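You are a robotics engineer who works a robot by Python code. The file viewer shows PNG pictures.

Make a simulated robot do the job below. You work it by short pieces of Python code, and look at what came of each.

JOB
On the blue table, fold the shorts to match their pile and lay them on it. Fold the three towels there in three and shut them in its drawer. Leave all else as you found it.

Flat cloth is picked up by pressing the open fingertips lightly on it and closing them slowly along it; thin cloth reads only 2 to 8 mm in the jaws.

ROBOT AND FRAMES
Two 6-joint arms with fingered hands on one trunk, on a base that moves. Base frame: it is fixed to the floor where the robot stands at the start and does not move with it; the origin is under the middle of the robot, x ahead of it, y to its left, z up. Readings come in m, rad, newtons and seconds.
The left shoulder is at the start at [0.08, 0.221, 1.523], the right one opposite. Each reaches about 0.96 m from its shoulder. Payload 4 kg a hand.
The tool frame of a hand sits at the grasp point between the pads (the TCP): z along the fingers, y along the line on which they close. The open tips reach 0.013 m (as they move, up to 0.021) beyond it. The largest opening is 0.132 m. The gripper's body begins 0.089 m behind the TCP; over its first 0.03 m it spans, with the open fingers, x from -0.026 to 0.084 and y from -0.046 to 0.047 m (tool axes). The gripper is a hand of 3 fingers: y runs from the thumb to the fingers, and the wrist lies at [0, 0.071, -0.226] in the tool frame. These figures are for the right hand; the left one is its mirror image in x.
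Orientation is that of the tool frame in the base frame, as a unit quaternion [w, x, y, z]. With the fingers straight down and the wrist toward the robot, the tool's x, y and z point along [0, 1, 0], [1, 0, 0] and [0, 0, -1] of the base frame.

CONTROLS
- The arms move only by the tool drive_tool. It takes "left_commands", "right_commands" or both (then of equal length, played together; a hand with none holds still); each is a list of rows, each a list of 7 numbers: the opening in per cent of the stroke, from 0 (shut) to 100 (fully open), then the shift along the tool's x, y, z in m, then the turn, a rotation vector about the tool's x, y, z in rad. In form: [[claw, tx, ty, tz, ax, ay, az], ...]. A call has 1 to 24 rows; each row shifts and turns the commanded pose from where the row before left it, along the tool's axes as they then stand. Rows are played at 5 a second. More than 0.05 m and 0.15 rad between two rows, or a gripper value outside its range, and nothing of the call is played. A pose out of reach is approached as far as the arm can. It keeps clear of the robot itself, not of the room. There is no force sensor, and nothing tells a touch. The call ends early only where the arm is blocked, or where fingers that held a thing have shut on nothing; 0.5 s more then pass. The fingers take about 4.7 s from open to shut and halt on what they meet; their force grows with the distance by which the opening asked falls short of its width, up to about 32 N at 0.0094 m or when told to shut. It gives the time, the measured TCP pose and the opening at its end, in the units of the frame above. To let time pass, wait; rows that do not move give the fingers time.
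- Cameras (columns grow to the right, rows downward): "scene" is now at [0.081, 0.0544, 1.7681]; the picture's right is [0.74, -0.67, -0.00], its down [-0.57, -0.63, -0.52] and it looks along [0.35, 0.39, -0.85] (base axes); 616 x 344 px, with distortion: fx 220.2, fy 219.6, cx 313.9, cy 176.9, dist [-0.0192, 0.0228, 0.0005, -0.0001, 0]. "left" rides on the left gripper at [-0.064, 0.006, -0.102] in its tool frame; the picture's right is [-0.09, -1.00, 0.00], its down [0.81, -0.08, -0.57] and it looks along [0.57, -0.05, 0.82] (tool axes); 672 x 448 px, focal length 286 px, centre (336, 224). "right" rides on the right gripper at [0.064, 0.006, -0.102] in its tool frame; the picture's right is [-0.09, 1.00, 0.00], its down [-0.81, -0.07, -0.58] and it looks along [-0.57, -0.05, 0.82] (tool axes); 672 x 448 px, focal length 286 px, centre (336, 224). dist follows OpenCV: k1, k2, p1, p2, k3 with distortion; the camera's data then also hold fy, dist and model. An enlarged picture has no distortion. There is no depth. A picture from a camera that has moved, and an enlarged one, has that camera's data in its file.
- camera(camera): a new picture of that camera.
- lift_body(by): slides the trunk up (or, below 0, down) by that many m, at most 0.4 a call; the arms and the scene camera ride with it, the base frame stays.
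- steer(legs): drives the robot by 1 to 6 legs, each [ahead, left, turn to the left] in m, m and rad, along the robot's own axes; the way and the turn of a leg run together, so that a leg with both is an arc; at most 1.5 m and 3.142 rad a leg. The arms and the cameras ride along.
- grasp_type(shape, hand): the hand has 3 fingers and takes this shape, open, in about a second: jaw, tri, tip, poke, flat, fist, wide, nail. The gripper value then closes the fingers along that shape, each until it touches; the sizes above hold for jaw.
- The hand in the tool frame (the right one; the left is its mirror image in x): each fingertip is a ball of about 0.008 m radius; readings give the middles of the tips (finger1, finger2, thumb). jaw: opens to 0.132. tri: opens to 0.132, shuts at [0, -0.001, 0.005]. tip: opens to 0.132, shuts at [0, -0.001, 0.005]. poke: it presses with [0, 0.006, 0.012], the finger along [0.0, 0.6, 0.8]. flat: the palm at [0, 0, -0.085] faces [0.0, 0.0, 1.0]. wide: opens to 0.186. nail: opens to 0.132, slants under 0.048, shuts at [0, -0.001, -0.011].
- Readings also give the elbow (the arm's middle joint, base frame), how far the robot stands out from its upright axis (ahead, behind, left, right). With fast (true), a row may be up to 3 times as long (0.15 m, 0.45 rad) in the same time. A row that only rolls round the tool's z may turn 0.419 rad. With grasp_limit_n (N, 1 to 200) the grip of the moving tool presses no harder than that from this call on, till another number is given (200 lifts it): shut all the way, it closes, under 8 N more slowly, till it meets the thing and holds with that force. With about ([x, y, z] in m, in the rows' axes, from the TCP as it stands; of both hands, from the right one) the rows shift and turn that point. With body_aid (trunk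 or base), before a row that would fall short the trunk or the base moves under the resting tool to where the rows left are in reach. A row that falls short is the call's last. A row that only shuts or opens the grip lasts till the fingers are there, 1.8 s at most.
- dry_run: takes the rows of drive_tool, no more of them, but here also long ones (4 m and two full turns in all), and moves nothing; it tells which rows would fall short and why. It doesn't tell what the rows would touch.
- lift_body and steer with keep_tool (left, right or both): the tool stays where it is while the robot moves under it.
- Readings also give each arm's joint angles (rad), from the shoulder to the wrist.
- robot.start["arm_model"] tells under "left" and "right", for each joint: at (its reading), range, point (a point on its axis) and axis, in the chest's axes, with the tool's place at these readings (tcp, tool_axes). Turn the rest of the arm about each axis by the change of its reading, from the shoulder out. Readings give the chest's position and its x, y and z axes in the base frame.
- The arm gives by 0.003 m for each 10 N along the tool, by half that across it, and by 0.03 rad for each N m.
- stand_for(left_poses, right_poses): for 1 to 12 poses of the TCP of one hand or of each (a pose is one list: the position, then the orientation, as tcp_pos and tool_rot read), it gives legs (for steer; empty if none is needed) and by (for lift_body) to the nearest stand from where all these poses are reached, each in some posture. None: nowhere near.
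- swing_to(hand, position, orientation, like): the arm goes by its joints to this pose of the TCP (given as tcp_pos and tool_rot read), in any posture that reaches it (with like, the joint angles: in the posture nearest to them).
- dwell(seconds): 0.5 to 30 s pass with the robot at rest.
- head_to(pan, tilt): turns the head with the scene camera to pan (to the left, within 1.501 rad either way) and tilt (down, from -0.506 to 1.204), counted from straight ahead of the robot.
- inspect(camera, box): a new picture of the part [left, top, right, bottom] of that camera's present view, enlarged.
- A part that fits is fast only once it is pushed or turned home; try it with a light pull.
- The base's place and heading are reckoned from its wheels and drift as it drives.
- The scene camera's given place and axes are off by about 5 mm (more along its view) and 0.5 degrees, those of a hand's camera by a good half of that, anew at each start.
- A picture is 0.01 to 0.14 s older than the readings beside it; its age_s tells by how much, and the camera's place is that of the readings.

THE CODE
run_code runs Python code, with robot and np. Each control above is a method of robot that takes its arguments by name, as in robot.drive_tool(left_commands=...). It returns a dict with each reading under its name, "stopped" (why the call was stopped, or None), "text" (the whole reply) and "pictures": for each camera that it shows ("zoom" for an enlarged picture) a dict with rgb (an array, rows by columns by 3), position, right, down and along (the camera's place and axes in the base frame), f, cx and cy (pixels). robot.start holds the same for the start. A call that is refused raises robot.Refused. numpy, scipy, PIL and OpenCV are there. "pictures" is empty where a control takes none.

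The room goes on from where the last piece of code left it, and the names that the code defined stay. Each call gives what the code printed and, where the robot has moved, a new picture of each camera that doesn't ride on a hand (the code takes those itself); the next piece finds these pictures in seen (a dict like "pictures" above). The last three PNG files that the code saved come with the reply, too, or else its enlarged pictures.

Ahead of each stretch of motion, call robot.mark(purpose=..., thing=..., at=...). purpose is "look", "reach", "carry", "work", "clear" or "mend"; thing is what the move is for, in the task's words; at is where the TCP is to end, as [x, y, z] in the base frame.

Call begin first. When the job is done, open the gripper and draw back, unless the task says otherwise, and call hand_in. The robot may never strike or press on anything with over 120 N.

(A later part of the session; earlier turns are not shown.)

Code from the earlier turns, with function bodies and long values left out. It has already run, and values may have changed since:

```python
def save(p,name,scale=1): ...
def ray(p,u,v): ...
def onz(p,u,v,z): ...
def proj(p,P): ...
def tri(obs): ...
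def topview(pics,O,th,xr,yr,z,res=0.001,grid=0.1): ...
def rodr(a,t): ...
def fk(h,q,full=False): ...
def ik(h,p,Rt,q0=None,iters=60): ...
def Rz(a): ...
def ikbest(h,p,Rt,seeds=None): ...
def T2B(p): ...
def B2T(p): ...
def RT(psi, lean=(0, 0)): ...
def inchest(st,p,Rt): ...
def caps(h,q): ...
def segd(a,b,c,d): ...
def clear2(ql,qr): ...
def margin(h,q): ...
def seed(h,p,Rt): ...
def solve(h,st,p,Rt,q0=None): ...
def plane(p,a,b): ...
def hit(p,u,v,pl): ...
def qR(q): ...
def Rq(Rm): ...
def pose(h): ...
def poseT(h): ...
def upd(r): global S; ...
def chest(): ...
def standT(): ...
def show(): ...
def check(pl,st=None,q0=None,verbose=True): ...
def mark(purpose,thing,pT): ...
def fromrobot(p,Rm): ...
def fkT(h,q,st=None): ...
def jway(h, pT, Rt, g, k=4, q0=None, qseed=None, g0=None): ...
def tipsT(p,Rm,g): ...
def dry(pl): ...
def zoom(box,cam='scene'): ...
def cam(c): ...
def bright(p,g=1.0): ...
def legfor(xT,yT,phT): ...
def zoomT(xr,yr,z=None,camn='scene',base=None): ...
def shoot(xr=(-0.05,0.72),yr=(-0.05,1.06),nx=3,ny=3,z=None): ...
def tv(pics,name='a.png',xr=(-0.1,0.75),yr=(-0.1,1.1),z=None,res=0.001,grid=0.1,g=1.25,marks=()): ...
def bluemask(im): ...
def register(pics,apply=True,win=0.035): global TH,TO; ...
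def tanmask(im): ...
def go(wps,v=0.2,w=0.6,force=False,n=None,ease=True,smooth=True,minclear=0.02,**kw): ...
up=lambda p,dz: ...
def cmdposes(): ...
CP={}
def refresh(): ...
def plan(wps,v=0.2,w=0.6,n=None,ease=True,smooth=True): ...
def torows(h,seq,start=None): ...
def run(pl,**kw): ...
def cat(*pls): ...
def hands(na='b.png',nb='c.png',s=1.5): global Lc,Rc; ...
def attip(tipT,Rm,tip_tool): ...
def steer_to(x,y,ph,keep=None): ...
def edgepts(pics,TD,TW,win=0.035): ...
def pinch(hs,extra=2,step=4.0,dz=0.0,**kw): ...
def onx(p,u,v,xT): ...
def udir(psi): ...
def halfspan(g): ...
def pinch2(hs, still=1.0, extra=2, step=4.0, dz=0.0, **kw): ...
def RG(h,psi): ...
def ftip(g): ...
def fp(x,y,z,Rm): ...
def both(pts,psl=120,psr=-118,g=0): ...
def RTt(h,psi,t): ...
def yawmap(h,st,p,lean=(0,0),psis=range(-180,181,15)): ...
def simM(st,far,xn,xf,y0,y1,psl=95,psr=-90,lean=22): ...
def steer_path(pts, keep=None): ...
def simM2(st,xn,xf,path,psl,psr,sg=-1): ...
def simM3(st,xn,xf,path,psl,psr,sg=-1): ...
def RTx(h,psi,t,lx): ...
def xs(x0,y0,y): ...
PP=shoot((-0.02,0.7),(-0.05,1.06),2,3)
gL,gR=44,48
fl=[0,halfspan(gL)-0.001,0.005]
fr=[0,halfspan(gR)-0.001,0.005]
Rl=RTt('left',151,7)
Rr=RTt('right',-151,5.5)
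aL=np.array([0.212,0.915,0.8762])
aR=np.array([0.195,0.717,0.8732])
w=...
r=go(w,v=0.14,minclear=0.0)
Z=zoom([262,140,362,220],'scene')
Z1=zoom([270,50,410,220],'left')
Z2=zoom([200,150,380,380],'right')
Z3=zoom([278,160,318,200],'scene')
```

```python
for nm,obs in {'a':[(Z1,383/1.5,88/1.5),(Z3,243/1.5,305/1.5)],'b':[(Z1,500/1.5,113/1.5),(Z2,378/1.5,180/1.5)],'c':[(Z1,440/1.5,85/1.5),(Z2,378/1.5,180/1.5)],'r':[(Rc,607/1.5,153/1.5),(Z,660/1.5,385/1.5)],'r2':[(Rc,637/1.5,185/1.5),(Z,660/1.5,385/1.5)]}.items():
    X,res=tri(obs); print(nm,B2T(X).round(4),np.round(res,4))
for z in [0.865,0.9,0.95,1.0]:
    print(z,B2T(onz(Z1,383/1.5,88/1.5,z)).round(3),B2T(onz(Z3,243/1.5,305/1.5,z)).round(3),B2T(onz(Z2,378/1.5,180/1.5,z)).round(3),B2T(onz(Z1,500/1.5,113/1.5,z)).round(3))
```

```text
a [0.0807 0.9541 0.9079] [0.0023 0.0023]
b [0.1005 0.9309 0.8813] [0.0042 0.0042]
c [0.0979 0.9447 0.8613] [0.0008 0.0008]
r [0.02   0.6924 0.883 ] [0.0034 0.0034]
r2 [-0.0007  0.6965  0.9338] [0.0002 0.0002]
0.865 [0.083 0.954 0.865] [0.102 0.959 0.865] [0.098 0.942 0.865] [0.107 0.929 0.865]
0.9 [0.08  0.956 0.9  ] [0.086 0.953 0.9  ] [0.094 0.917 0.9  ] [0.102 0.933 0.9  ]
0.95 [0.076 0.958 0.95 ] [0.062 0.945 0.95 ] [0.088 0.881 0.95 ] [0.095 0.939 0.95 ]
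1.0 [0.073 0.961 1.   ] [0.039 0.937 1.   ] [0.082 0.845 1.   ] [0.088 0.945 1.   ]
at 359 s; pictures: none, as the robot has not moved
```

```python
mark('mend','teal towel',(-0.065,0.925,1.10))
w={'left':[((-0.01,0.926,1.135),RT(137,(0,0)),0),((-0.062,0.927,1.125),RT(134,(10,0)),0)],
   'right':[((-0.012,0.735,1.115),RT(-136,(0,0)),0),((-0.062,0.733,1.10),RT(-130,(10,0)),0)]}
r=go(w,v=0.1,minclear=0.0)
show()
hands()
Z=zoom([262,160,362,240],'scene'); save(bright(Z,1.4),'a.png',1.5)
```

```text
rows 8 margins {'left': np.float64(0.13), 'right': np.float64(0.17)} clear 0.089 maxdq 0.09 bad [] qend {'left': array([-0.17, -0.1 ,  0.  ,  2.43,  0.44, -1.88,  2.79]), 'right': array([-0.34, -0.1 ,  0.  ,  2.35,  0.39, -1.76,  2.82])}
left err [ 0.0004 -0.0034 -0.0008] rot 0.003 w 0.0142
right err [-0.0007  0.0025  0.0024] rot 0.018 w 0.0158
left T [-0.0616  0.9236  1.1242] z [-0.17  0.   -0.99] psi 134 w 0.0142 q [-0.216, -0.106, 0.0, 2.443, 0.412, -1.861, 2.817]
right T [-0.0627  0.7355  1.1024] z [-0.18 -0.01 -0.98] psi -129 w 0.0158 q [-0.332, -0.108, 0.0, 2.365, 0.394, -1.787, 2.813]
stand [-0.418  0.806 -0.117  1.523] t 361.4
at 363 s; pictures: scene, b.png, c.png, a.png
```

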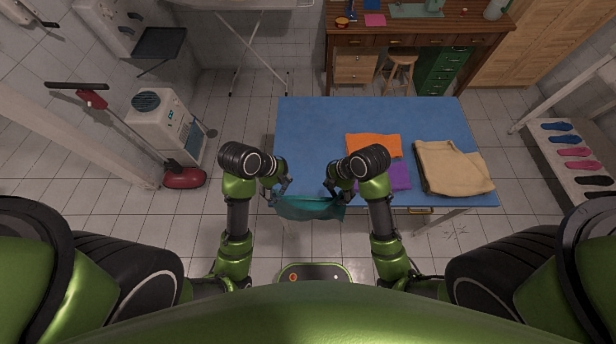

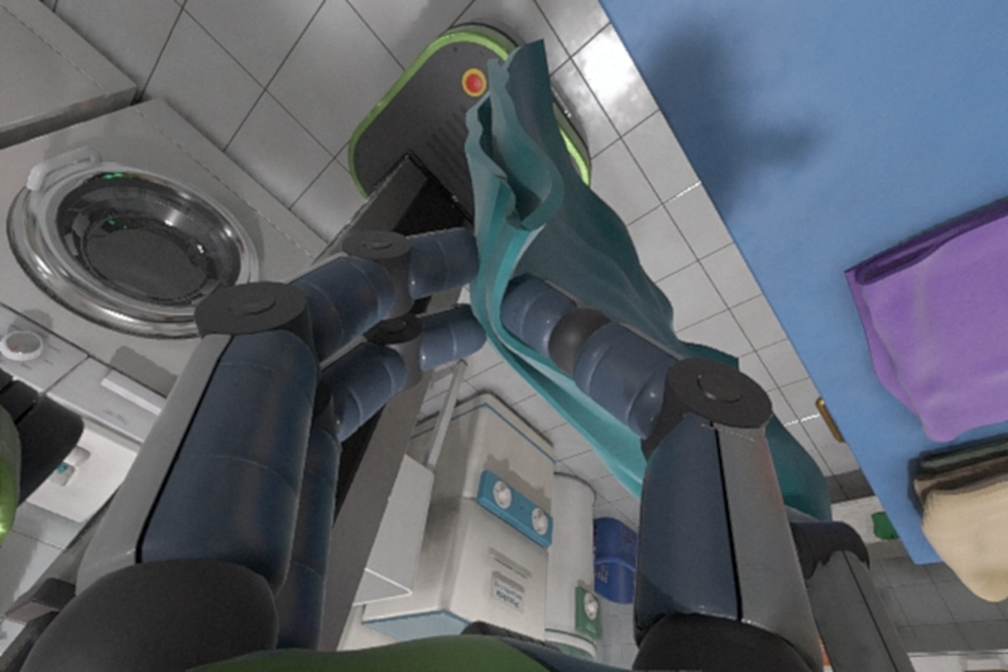

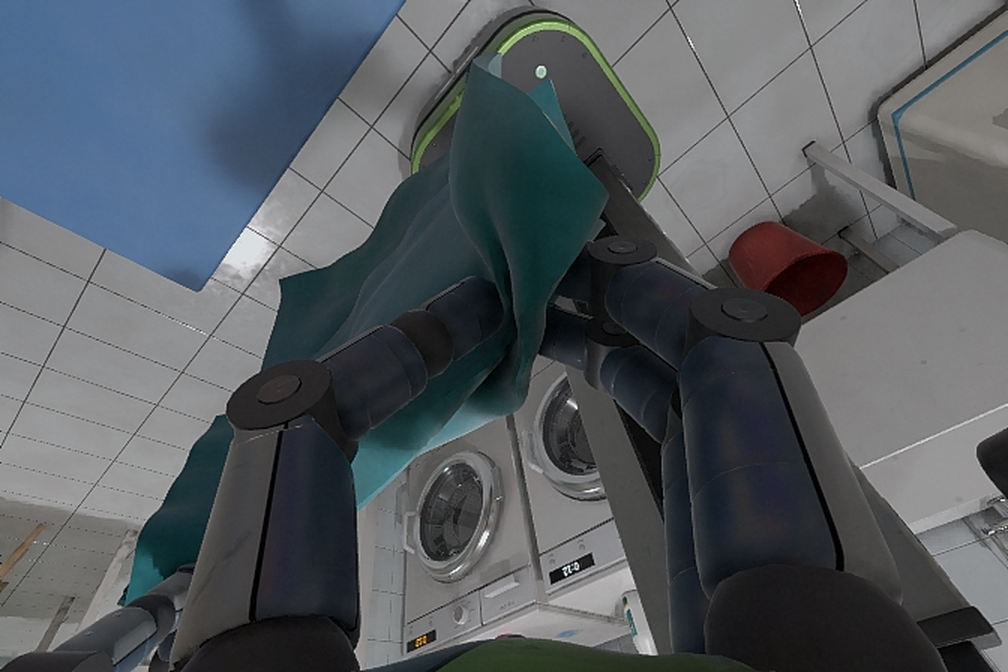

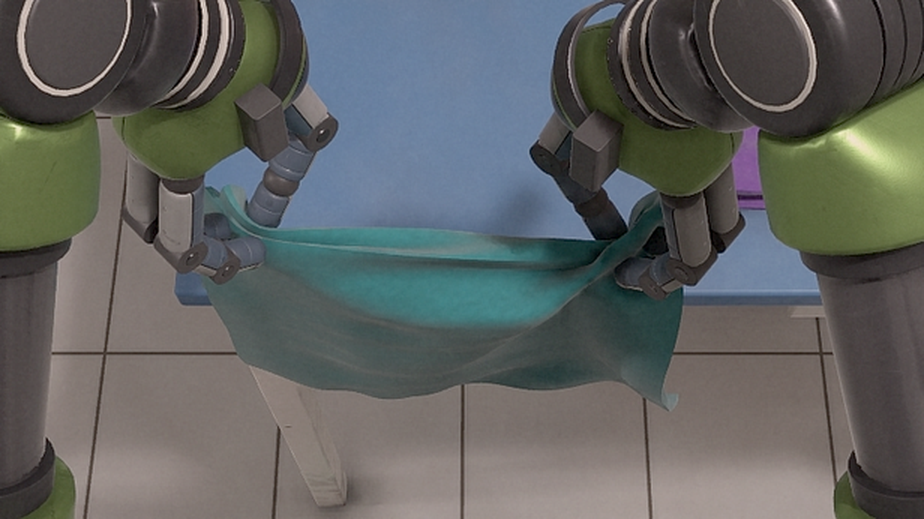

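```python
mark('work','teal towel',(0.21,0.928,0.995))
w={'left':[((-0.045,0.928,1.05),RT(138,(8,0)),0),((0.02,0.929,1.01),RT(143,(5,0)),0),((0.12,0.929,0.998),RT(148,(2,0)),0),((0.21,0.929,0.995),RT(150,(0,0)),0)],
   'right':[((-0.045,0.731,1.027),RT(-134,(8,0)),0),((0.02,0.73,0.99),RT(-140,(5,0)),0),((0.12,0.729,0.978),RT(-146,(2,0)),0),((0.21,0.729,0.975),RT(-149,(0,0)),0)]}
r=go(w,v=0.13,minclear=0.0)
show()
hands()
Z=zoom([262,130,362,215],'scene'); tv([Z],'a.png',xr=(-0.03,0.35),yr=(0.6,1.02),z=0.864,res=0.0005,grid=0.05,g=1.5)
```

```text
rows 16 margins {'left': np.float64(0.15), 'right': np.float64(0.19)} clear 0.098 maxdq 0.09 bad [] qend {'left': array([-0.12,  0.31,  0.  ,  1.49,  0.28, -1.16,  2.72]), 'right': array([-0.22,  0.33,  0.  ,  1.4 ,  0.23, -1.08,  2.78])}
left err [-0.0005 -0.0041 -0.0005] rot 0.008 w 0.0139
right err [-0.0023  0.0066 -0.0021] rot 0.027 w 0.0152
left T [0.2095 0.9249 0.9945] z [-0.01  0.   -1.  ] psi 150 w 0.0139 q [-0.148, 0.304, 0.0, 1.511, 0.262, -1.168, 2.74]
right T [0.2077 0.7356 0.9729] z [-0.01 -0.02 -1.  ] psi -148 w 0.0152 q [-0.223, 0.321, 0.0, 1.426, 0.23, -1.101, 2.765]
stand [-0.418  0.806 -0.117  1.523] t 366.4
at 367 s; pictures: scene, b.png, c.png, a.png
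```

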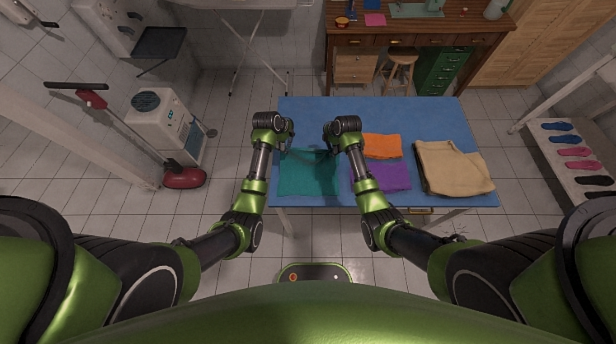

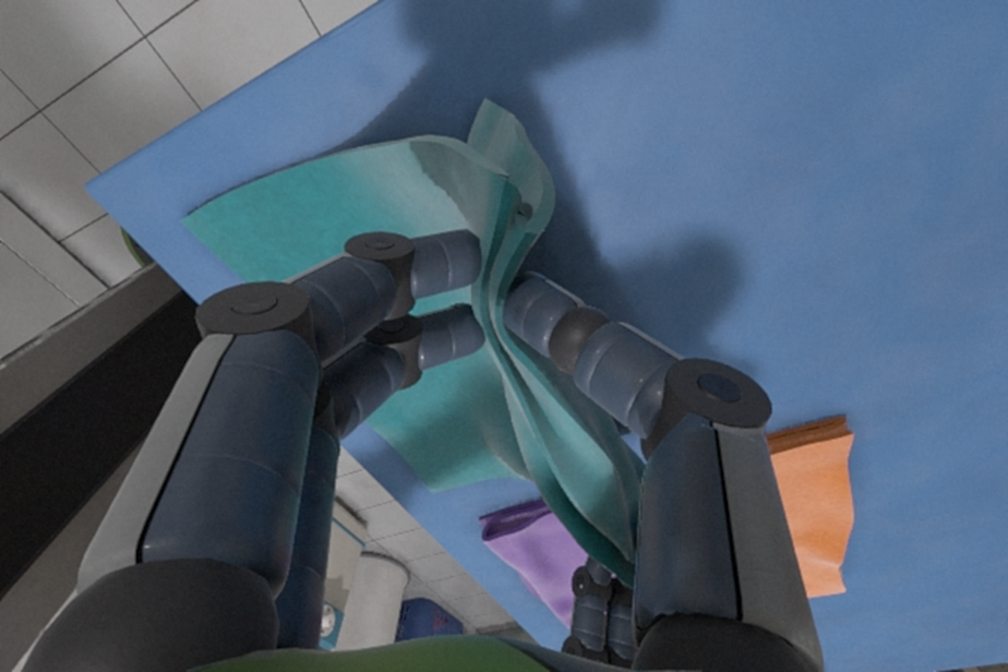

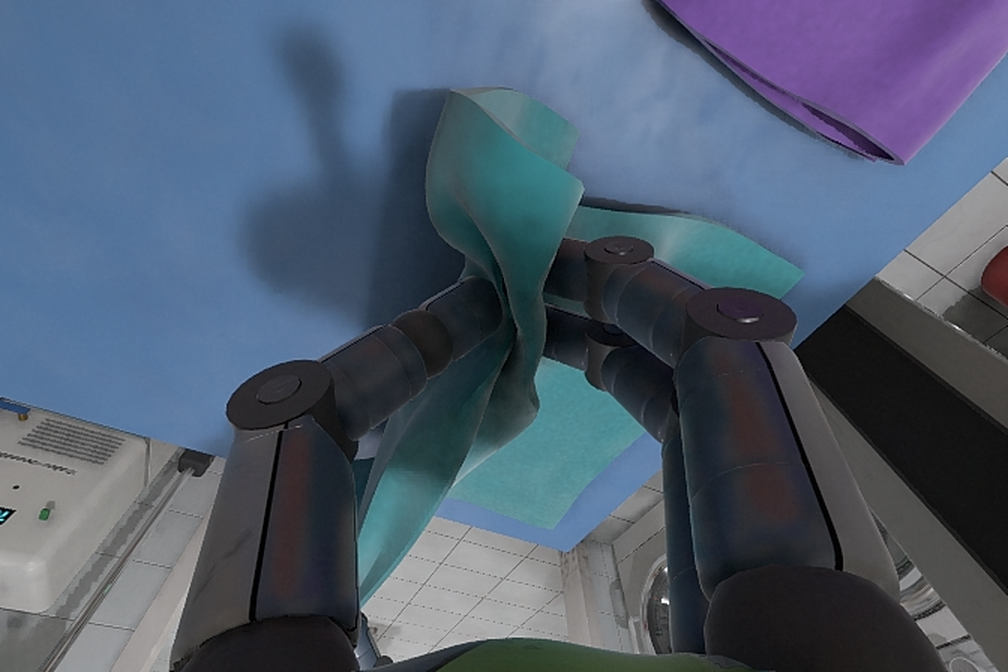

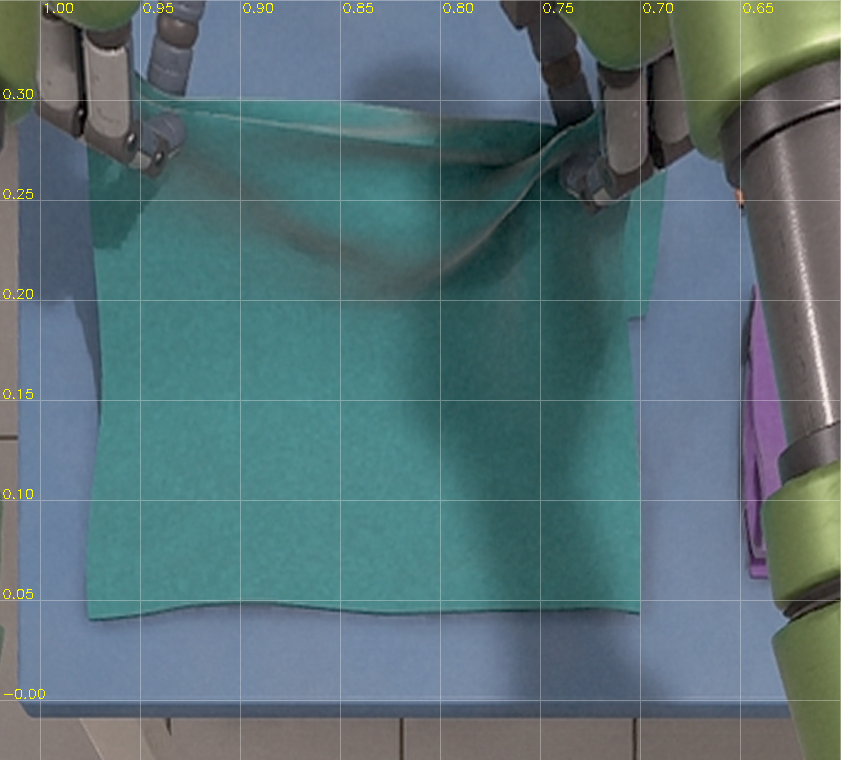

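```python
mark('work','teal towel',(0.085,0.93,0.89))
w={'left':[((0.168,0.93,0.975),RT(150,(-8,0)),0),((0.118,0.931,0.942),RT(150,(-19,0)),0),((0.085,0.931,0.89),RT(150,(-27,0)),0)],
   'right':[((0.172,0.731,0.958),RT(-150,(-8,0)),0),((0.122,0.732,0.932),RT(-150,(-19,0)),0),((0.09,0.732,0.89),RT(-150,(-27,0)),0)]}
r=go(w,v=0.1,w=0.5,minclear=0.0)
show()
hands()
Z=zoom([262,130,362,215],'scene'); tv([Z],'a.png',xr=(-0.03,0.35),yr=(0.6,1.02),z=0.868,res=0.0005,grid=0.05,g=1.5)
```

```text
rows 11 margins {'left': np.float64(0.29), 'right': np.float64(0.03)} clear 0.099 maxdq 0.11 bad [] qend {'left': array([-0.22, -0.26,  0.  ,  1.68,  0.42, -0.33,  2.42]), 'right': array([-0.39, -0.2 ,  0.  ,  1.63, -0.08, -0.31,  2.97])}
left err [ 0.0009 -0.0039  0.0003] rot 0.006 w 0.0138
right err [-0.0004  0.001   0.0019] rot 0.026 w 0.014
left T [0.0859 0.9271 0.8903] z [ 0.45 -0.   -0.89] psi 147 w 0.0138 q [-0.255, -0.257, 0.0, 1.684, 0.332, -0.321, 2.525]
right T [0.0896 0.733  0.8919] z [ 0.45 -0.   -0.9 ] psi -146 w 0.014 q [-0.372, -0.215, 0.0, 1.658, 0.026, -0.33, 2.848]
stand [-0.418  0.806 -0.117  1.523] t 369.4
at 369 s; pictures: scene, b.png, c.png, a.png
```

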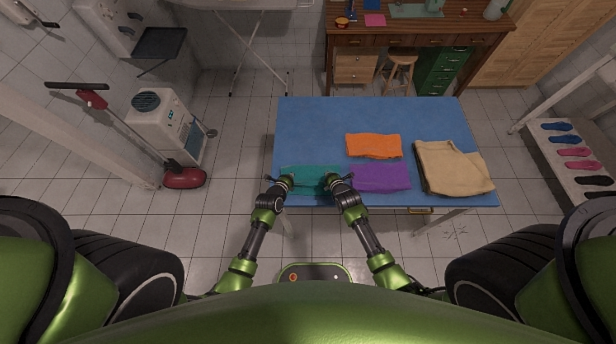

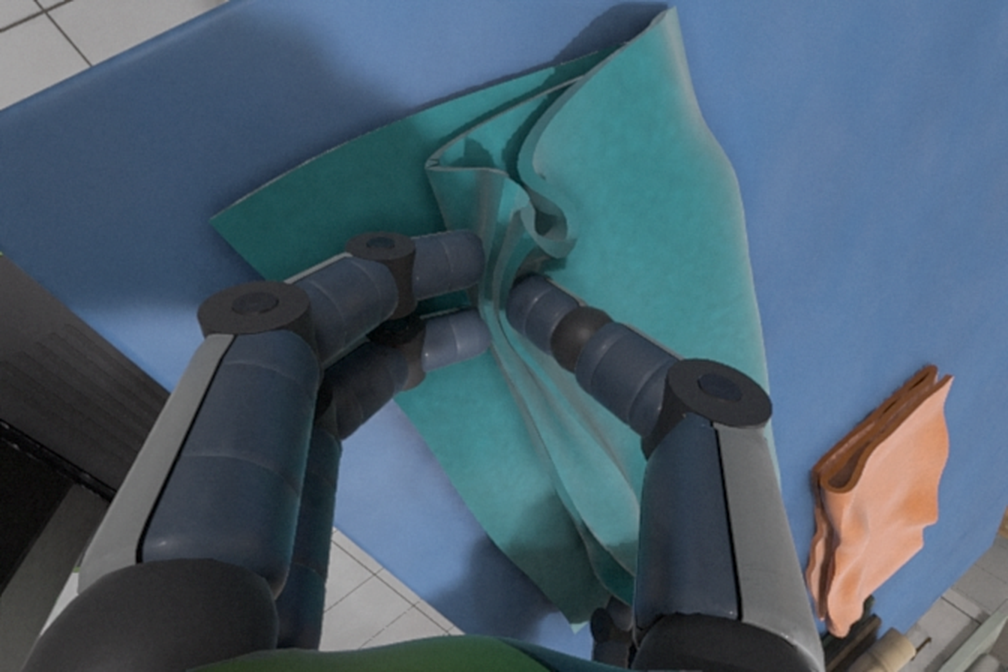

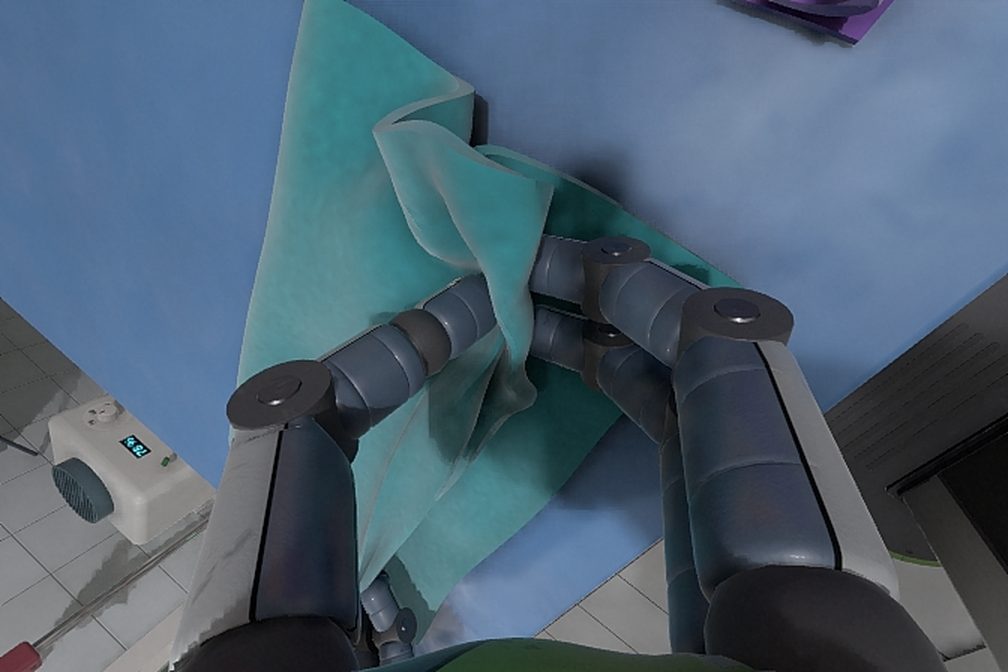

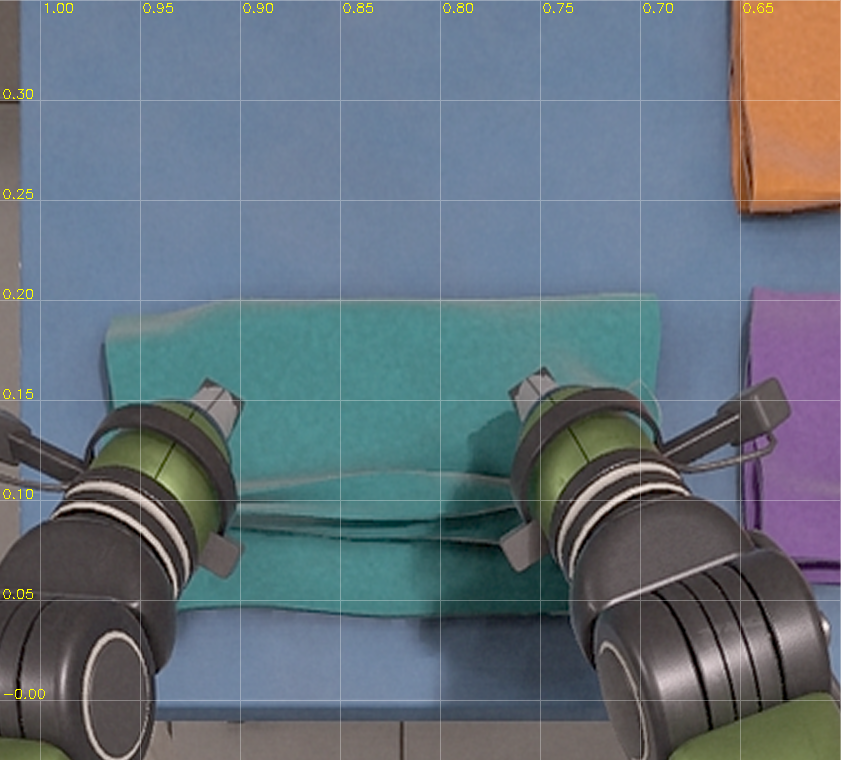

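```python
mark('clear','teal towel',(0.03,0.93,0.93))
w={'left':[((0.078,0.931,0.890),RT(150,(-23,0)),13),((0.061,0.933,0.887),RT(150,(-13,0)),23),((0.028,0.935,0.886),RT(150,(-4,0)),23),((0.028,0.935,0.93),RT(148,(0,0)),24)],
   'right':[((0.083,0.732,0.890),RT(-147,(-23,0)),13),((0.066,0.73,0.887),RT(-147,(-13,0)),24),((0.03,0.728,0.886),RT(-147,(-4,0)),24),((0.03,0.728,0.93),RT(-145,(0,0)),24)]}
r=go(w,v=0.06,w=0.5,minclear=0.0)
show()
hands()
Z=zoom([262,130,362,215],'scene'); tv([Z],'a.png',xr=(-0.03,0.35),yr=(0.6,1.02),z=0.872,res=0.0005,grid=0.05,g=1.5)
```

```text
rows 15 margins {'left': np.float64(0.3), 'right': np.float64(0.08)} clear 0.099 maxdq 0.10 bad [] qend {'left': array([-0.17, -0.18,  0.  ,  1.89,  0.28, -1.06,  2.7 ]), 'right': array([-0.32, -0.14,  0.  ,  1.85,  0.21, -1.04,  2.81])}
left err [-0.0002  0.0002 -0.0006] rot 0.008 w 0.0308
right err [ 0.0003 -0.0005  0.0008] rot 0.031 w 0.0314
left T [0.0278 0.9352 0.9294] z [ 0.01  0.   -1.  ] psi 148 w 0.0308 q [-0.197, -0.195, 0.0, 1.899, 0.257, -1.047, 2.731]
right T [0.0303 0.7275 0.9308] z [-0.01 -0.02 -1.  ] psi -144 w 0.0314 q [-0.309, -0.143, 0.0, 1.861, 0.218, -1.075, 2.775]
stand [-0.418  0.806 -0.117  1.523] t 373.0
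at 373 s; pictures: scene, b.png, c.png, a.png
```

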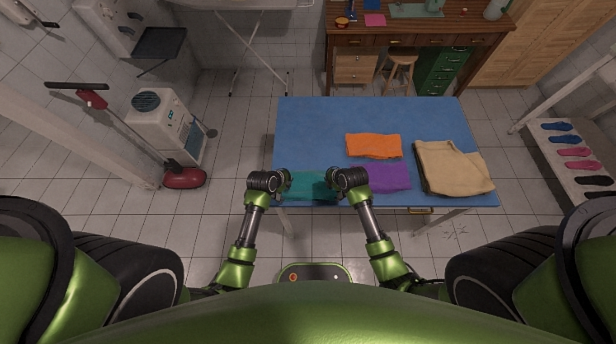

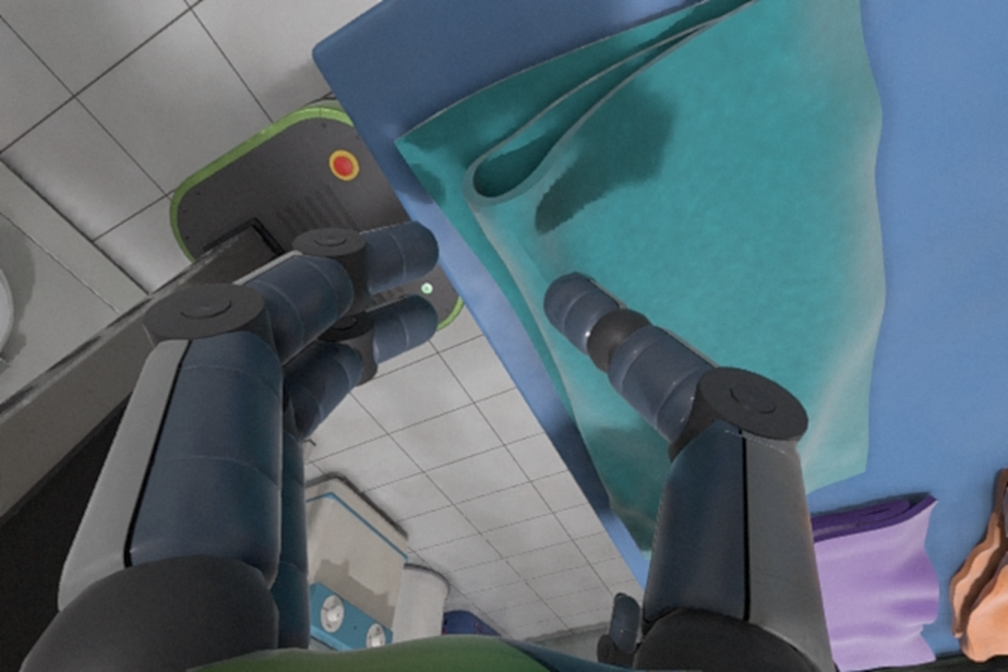

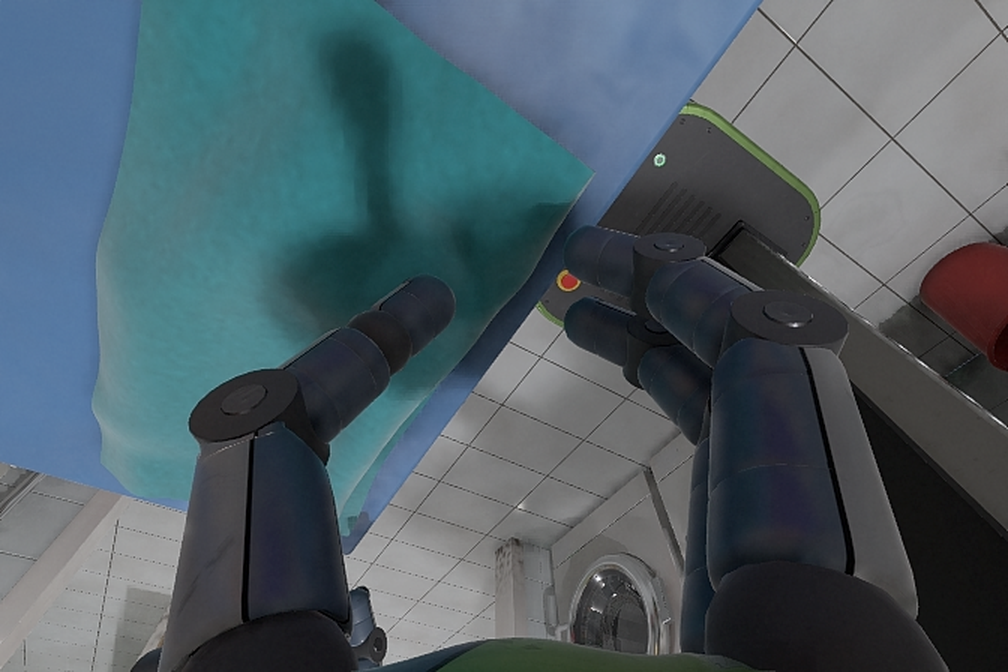

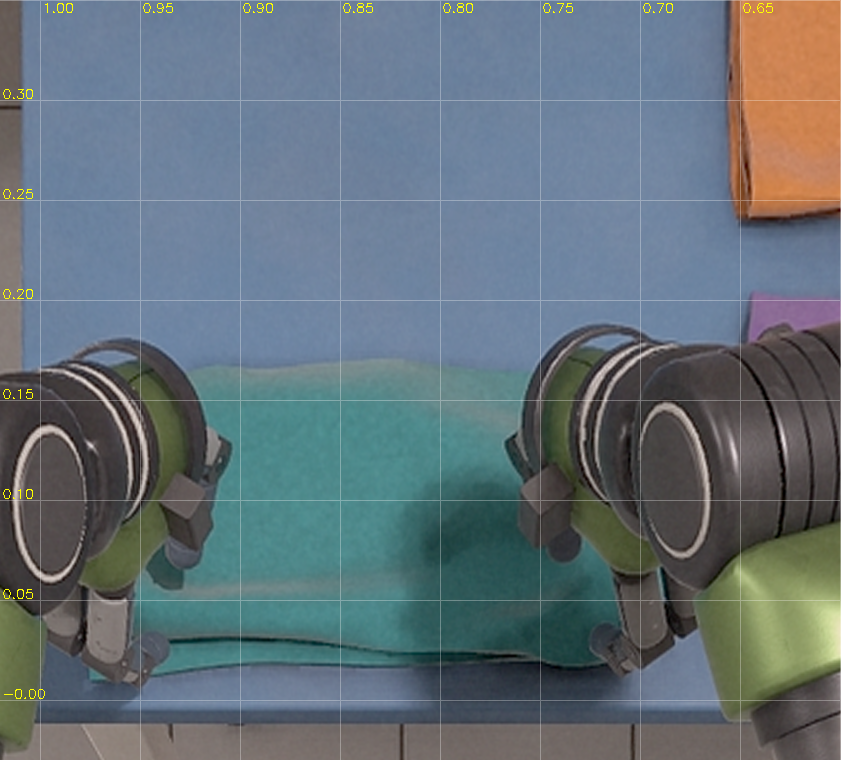

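```python
ZH=zoom([385,195,455,230],'scene'); save(bright(ZH,1.5),'a.png',1.7)
st=standT()
def Rh(psi,pitch):  # approach pointing ahead and down by pitch (deg); psi 0: fingers on the far/upper side
    return RT(psi,(-(90-pitch),0))
for stx in [st,(-0.5,0.82,0,1.523),(-0.5,0.82,0,1.44)]:
  for psi in [0,180]:
    for pitch in [30,45,60]:
        out=[];q=None
        for x in [-0.08,-0.015,-0.1,-0.2,-0.3]:
            best=None
            for sd in ([q] if q is not None else [])+[None,np.array([0.7,0.3,0,1.0,0,-0.5,0.]),np.array([0.7,0.3,0,1.0,1.0,-0.8,0.5]),np.array([0.7,0.3,0,1.0,-1.0,-0.8,-0.5])]:
                q1,e=solve('right',stx,np.array([x,0.32,0.77]),Rh(psi,pitch),sd)
                if e<1e-3: best=q1; break
            q=best; out.append(None if best is None else round(float(margin('right',best)),2))
        print(np.round(stx,2),psi,pitch,out,None if q is None else q.round(2))
```

```text
[-0.42  0.81 -0.12  1.52] 0 30 [0.66, 0.71, 0.6, 0.23, None] None
[-0.42  0.81 -0.12  1.52] 0 45 [0.82, 0.81, 0.76, 0.42, 0.04] [ 1.82 -0.18  0.    1.35  0.09 -1.2  -1.86]
[-0.42  0.81 -0.12  1.52] 0 60 [0.65, 0.65, 0.66, 0.62, 0.26] [ 1.61 -0.23  0.    1.46 -0.19 -1.24 -1.55]
[-0.42  0.81 -0.12  1.52] 180 30 [None, None, None, None, None] None
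[-0.42  0.81 -0.12  1.52] 180 45 [0.38, 0.29, 0.39, 0.04, None] None
[-0.42  0.81 -0.12  1.52] 180 60 [0.62, 0.65, 0.55, 0.17, None] None
[-0.5   0.82  0.    1.52] 0 30 [0.64, 0.47, 0.68, 0.52, 0.16] [ 1.71 -0.1   0.    1.15  0.38 -1.13 -1.88]
[-0.5   0.82  0.    1.52] 0 45 [0.74, 0.55, 0.78, 0.68, 0.34] [ 1.53 -0.16  0.    1.34  0.09 -1.17 -1.56]
[-0.5   0.82  0.    1.52] 0 60 [0.67, 0.45, 0.67, 0.67, 0.54] [ 1.32 -0.17  0.    1.41 -0.18 -1.29 -1.27]
[-0.5   0.82  0.    1.52] 180 30 [None, None, None, None, None] None
[-0.5   0.82  0.    1.52] 180 45 [0.16, None, 0.22, 0.34, None] None
[-0.5   0.82  0.    1.52] 180 60 [0.57, 0.4, 0.61, 0.47, 0.11] [ 1.76 -0.06  0.    1.06  1.18 -1.53  0.98]
[-0.5   0.82  0.    1.44] 0 30 [0.86, 0.91, 0.82, 0.52, 0.16] [ 1.71 -0.21  0.    1.53  0.35 -1.38 -1.78]
[-0.5   0.82  0.    1.44] 0 45 [0.63, 0.66, 0.62, 0.61, 0.34] [ 1.53 -0.25  0.    1.67  0.09 -1.42 -1.54]
[-0.5   0.82  0.    1.44] 0 60 [0.4, 0.43, 0.4, 0.42, 0.47] [ 1.32 -0.24  0.    1.73 -0.17 -1.53 -1.31]
[-0.5   0.82  0.    1.44] 180 30 [0.48, 0.34, 0.51, 0.26, None] None
[-0.5   0.82  0.    1.44] 180 45 [0.74, 0.72, 0.68, 0.34, None] None
[-0.5   0.82  0.    1.44] 180 60 [0.84, 0.9, 0.79, 0.47, 0.11] [ 1.76 -0.19  0.    1.47  1.18 -1.64  1.23]
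at 373 s; pictures: a.png
```

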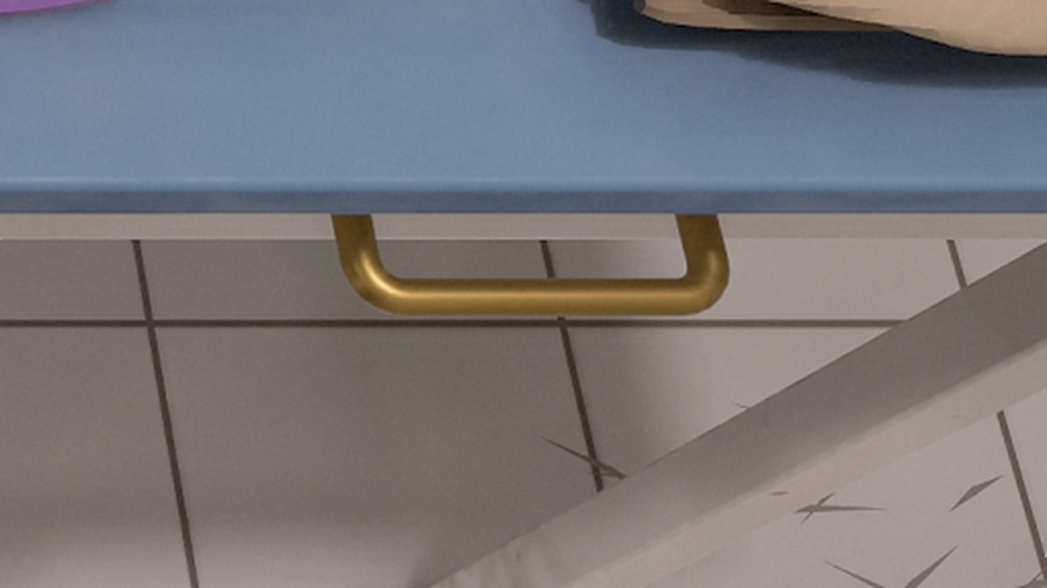

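```python
for z in [0.74,0.76,0.78,0.80]:
    print(z,[B2T(onz(ZH,u/1.7,v/1.7,z)).round(3) for u,v in [(372,293),(540,279),(540,314),(710,293),(352,214),(697,214),(540,239)]])
print(B2T(ZH['position']))
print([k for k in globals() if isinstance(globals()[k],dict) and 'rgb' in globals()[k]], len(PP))
```

```text
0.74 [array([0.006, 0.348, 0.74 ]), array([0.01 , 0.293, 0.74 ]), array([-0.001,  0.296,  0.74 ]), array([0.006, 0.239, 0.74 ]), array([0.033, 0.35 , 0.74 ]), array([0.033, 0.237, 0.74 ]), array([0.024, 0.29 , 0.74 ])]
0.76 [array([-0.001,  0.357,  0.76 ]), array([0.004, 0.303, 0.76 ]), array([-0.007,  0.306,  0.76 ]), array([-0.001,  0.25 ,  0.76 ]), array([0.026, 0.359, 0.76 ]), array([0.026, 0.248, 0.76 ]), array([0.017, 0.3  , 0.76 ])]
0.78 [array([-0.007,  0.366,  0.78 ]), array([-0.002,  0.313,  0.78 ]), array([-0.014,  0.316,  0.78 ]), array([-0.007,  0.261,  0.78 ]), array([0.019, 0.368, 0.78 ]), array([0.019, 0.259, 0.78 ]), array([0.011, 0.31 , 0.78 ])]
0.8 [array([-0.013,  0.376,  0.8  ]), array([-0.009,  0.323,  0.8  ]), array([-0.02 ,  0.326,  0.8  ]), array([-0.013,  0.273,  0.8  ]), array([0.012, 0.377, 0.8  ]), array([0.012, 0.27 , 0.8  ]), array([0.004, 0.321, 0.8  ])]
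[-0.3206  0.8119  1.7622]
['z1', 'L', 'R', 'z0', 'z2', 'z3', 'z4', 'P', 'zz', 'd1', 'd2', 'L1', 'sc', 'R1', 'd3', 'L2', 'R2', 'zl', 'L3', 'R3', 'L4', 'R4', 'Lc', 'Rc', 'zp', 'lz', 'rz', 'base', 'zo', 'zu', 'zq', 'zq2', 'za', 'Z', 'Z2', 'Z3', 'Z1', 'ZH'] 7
at 373 s; pictures: none, as the robot has not moved
```

```python
stx=(-0.52,0.815,0,1.43)
for pitch in [15,20,25]:
    q=np.array([0.7,0.3,0,1.0,1.0,-0.8,0.5]); out=[]
    for x in [-0.10,-0.005,-0.1,-0.2,-0.25,-0.3]:
        q,e=solve('right',stx,np.array([x,0.31,0.77]),Rh(0,pitch),q); out.append((round(float(margin('right',q)),2),round(float(e),3)))
        if x==-0.1 and len(out)==1: print(q.round(2))
    print(pitch,out,q.round(2))
```

```text
[ 1.1  -0.07  0.    1.28  0.65 -1.01 -1.4 ]
15 [(0.76, 0.0), (0.77, 0.0), (0.76, 0.0), (0.45, 0.0), (0.27, 0.0), (0.1, 0.0)] [ 1.77 -0.15  0.    1.36  0.61 -1.39 -1.94]
[ 1.07 -0.08  0.    1.35  0.53 -1.06 -1.29]
20 [(0.8, 0.0), (0.82, 0.0), (0.8, 0.0), (0.49, 0.0), (0.31, 0.0), (0.14, 0.0)] [ 1.73 -0.17  0.    1.44  0.52 -1.38 -1.86]
[ 1.04 -0.08  0.    1.39  0.41 -1.12 -1.18]
25 [(0.83, 0.0), (0.87, 0.0), (0.83, 0.0), (0.53, 0.0), (0.36, 0.0), (0.18, 0.0)] [ 1.69 -0.2   0.    1.51  0.44 -1.38 -1.79]
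at 373 s; pictures: none, as the robot has not moved
```

```python
mark('reach','drawer',(-0.13,0.31,0.80))
r=steer_path([(-0.52,0.815,0)])
PP=shoot((-0.02,0.7),(-0.05,1.06),2,3); register(PP)
show()
wr=jway('right',(-0.13,0.31,0.89),Rh(0,22),24,k=6,qseed=np.array([1.07,-0.08,0,1.35,0.53,-1.06,-1.29]))
for p,Rm,g in wr: print(p.round(3),Rm[:,2].round(2),Rm[:,1].round(2))
ZH2=zoom([385,175,455,210],'scene'); save(bright(ZH2,1.5),'a.png',1.7)
```

```text
stand [-0.523  0.82  -0.117  1.523] stopped None
register [-0.0015  0.0009 -0.0009] {'L': (56, 0.0004), 'R': (35, -0.0005), 'F': (69, -0.0)} mad 0.0003
left T [-0.0717  0.9436  0.9289] z [ 0.  0. -1.] psi 148 w 0.0308 q [-0.199, -0.194, 0.0, 1.897, 0.257, -1.047, 2.733]
right T [-0.069   0.7365  0.9304] z [-0.02 -0.02 -1.  ] psi -144 w 0.0314 q [-0.309, -0.141, 0.0, 1.861, 0.218, -1.077, 2.775]
stand [-0.522  0.818 -0.065  1.523] t 375.1
[-0.035  0.603  0.918] [ 0.17 -0.31 -0.94] [-0.6  -0.78  0.15]
[-0.013  0.491  0.915] [ 0.37 -0.48 -0.79] [-0.35 -0.86  0.36]
[-0.01   0.404  0.915] [ 0.57 -0.52 -0.63] [-0.08 -0.81  0.59]
[-0.029  0.346  0.912] [ 0.76 -0.42 -0.5 ] [ 0.16 -0.62  0.77]
[-0.069  0.316  0.904] [ 0.88 -0.24 -0.41] [ 0.32 -0.34  0.89]
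[-0.13  0.31  0.89] [ 0.93  0.   -0.37] [0.37 0.   0.93]
at 375 s; pictures: scene, a.png
```

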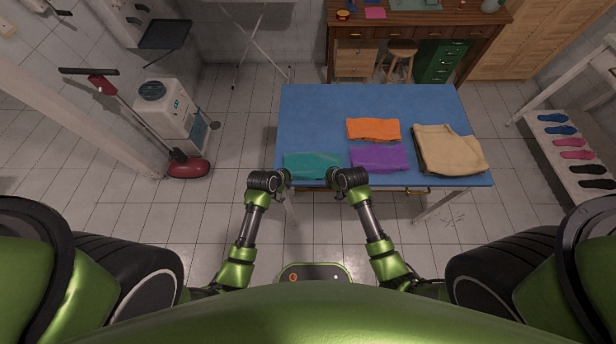

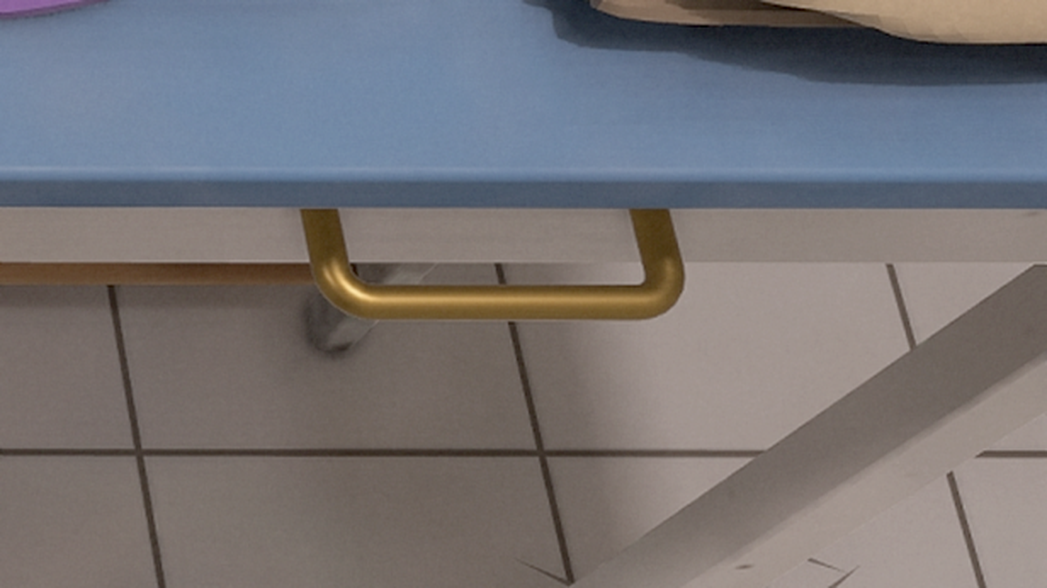

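```python
wr2=[(p+np.array([dx,0,0]),Rm,g) for (p,Rm,g),dx in zip(wr,[-0.035,-0.06,-0.07,-0.06,-0.035,0])]
pl0=CP['left'][0] if refresh() is None else None
wl=[(pl0+(np.array([0.06,0.935,1.05])-pl0)*s,RT(148),24+20*s) for s in [0.25,0.5,0.7,0.85,0.95,1]]
r=go({'left':wl,'right':wr2},v=0.22,w=0.72,minclear=0.0)
if r is not None:
    r=upd(robot.lift_body(by=-0.09))
show()
hands()
P=cam('scene'); save(bright(P,1.2),'a.png',2)
```

```text
rows 21 margins {'left': np.float64(0.24), 'right': np.float64(0.29)} clear 0.118 maxdq 0.24 bad [] qend {'left': array([-0.14,  0.23,  0.  ,  1.77,  0.27, -1.36,  2.76]), 'right': array([ 1.14, -0.13,  0.  ,  1.5 ,  0.47, -1.19, -1.28])}
left err [-0.0005  0.0002  0.0009] rot 0.010 w 0.057
right err [ 0.0081 -0.0033  0.0098] rot 0.030 w 0.0314
left T [0.0595 0.9358 0.9618] z [ 0.01  0.   -1.  ] psi 148 w 0.057 q [-0.157, 0.211, 0.0, 1.806, 0.253, -1.36, 2.775]
right T [-0.122   0.3078  0.8106] z [ 0.92  0.01 -0.39] psi 4 w 0.0314 q [1.138, -0.131, 0.0, 1.539, 0.454, -1.22, -1.278]
stand [-0.522  0.818 -0.065  1.433] t 382.0
at 382 s; pictures: scene, b.png, c.png, a.png
```

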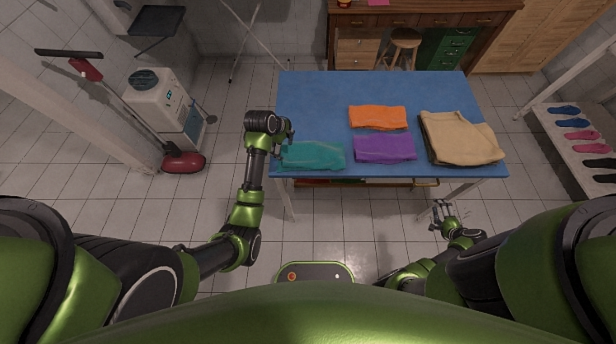

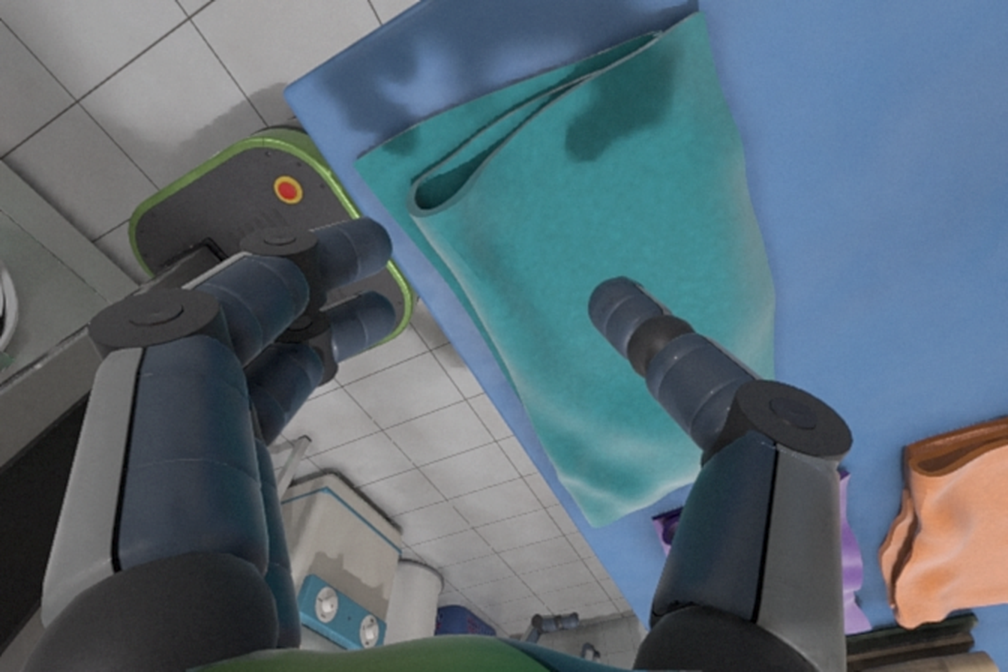

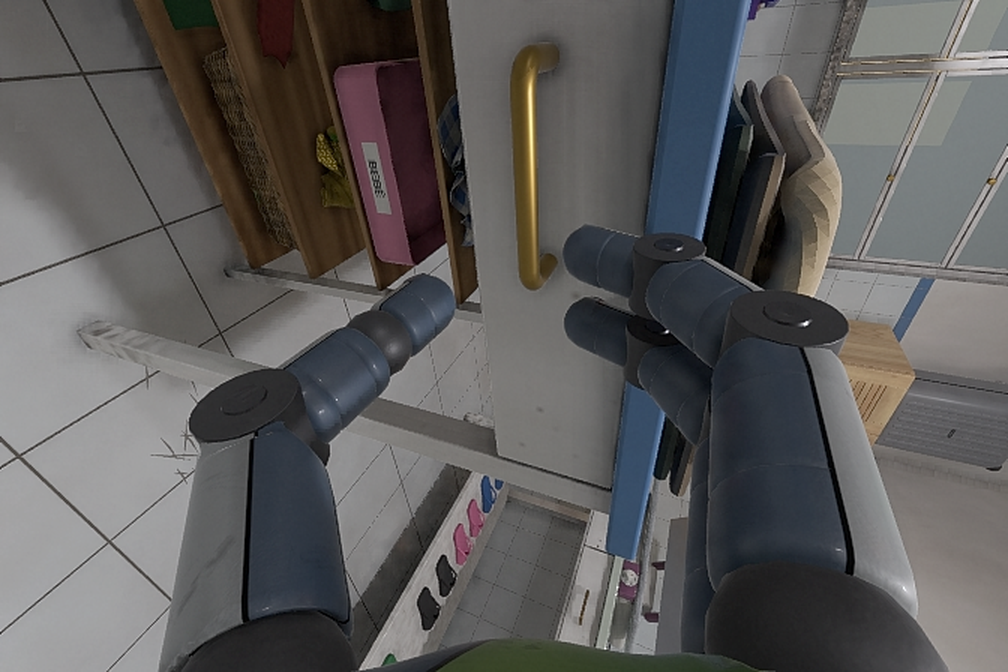

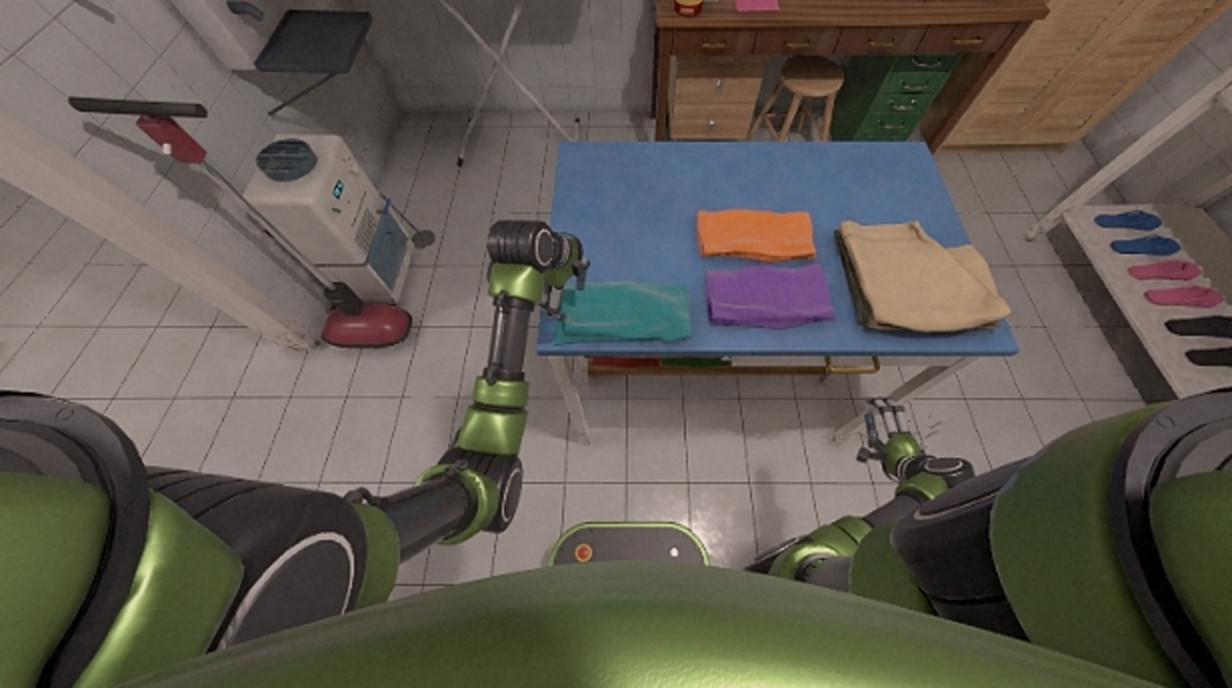

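```python
ZH3=zoom([400,170,450,195],'scene'); save(bright(ZH3,1.5),'a.png',1.5)
ZR=zoom([280,10,440,230],'right'); save(bright(ZR,1.2),'b.png',1.5)
```

```text
at 382 s; pictures: a.png, b.png
```

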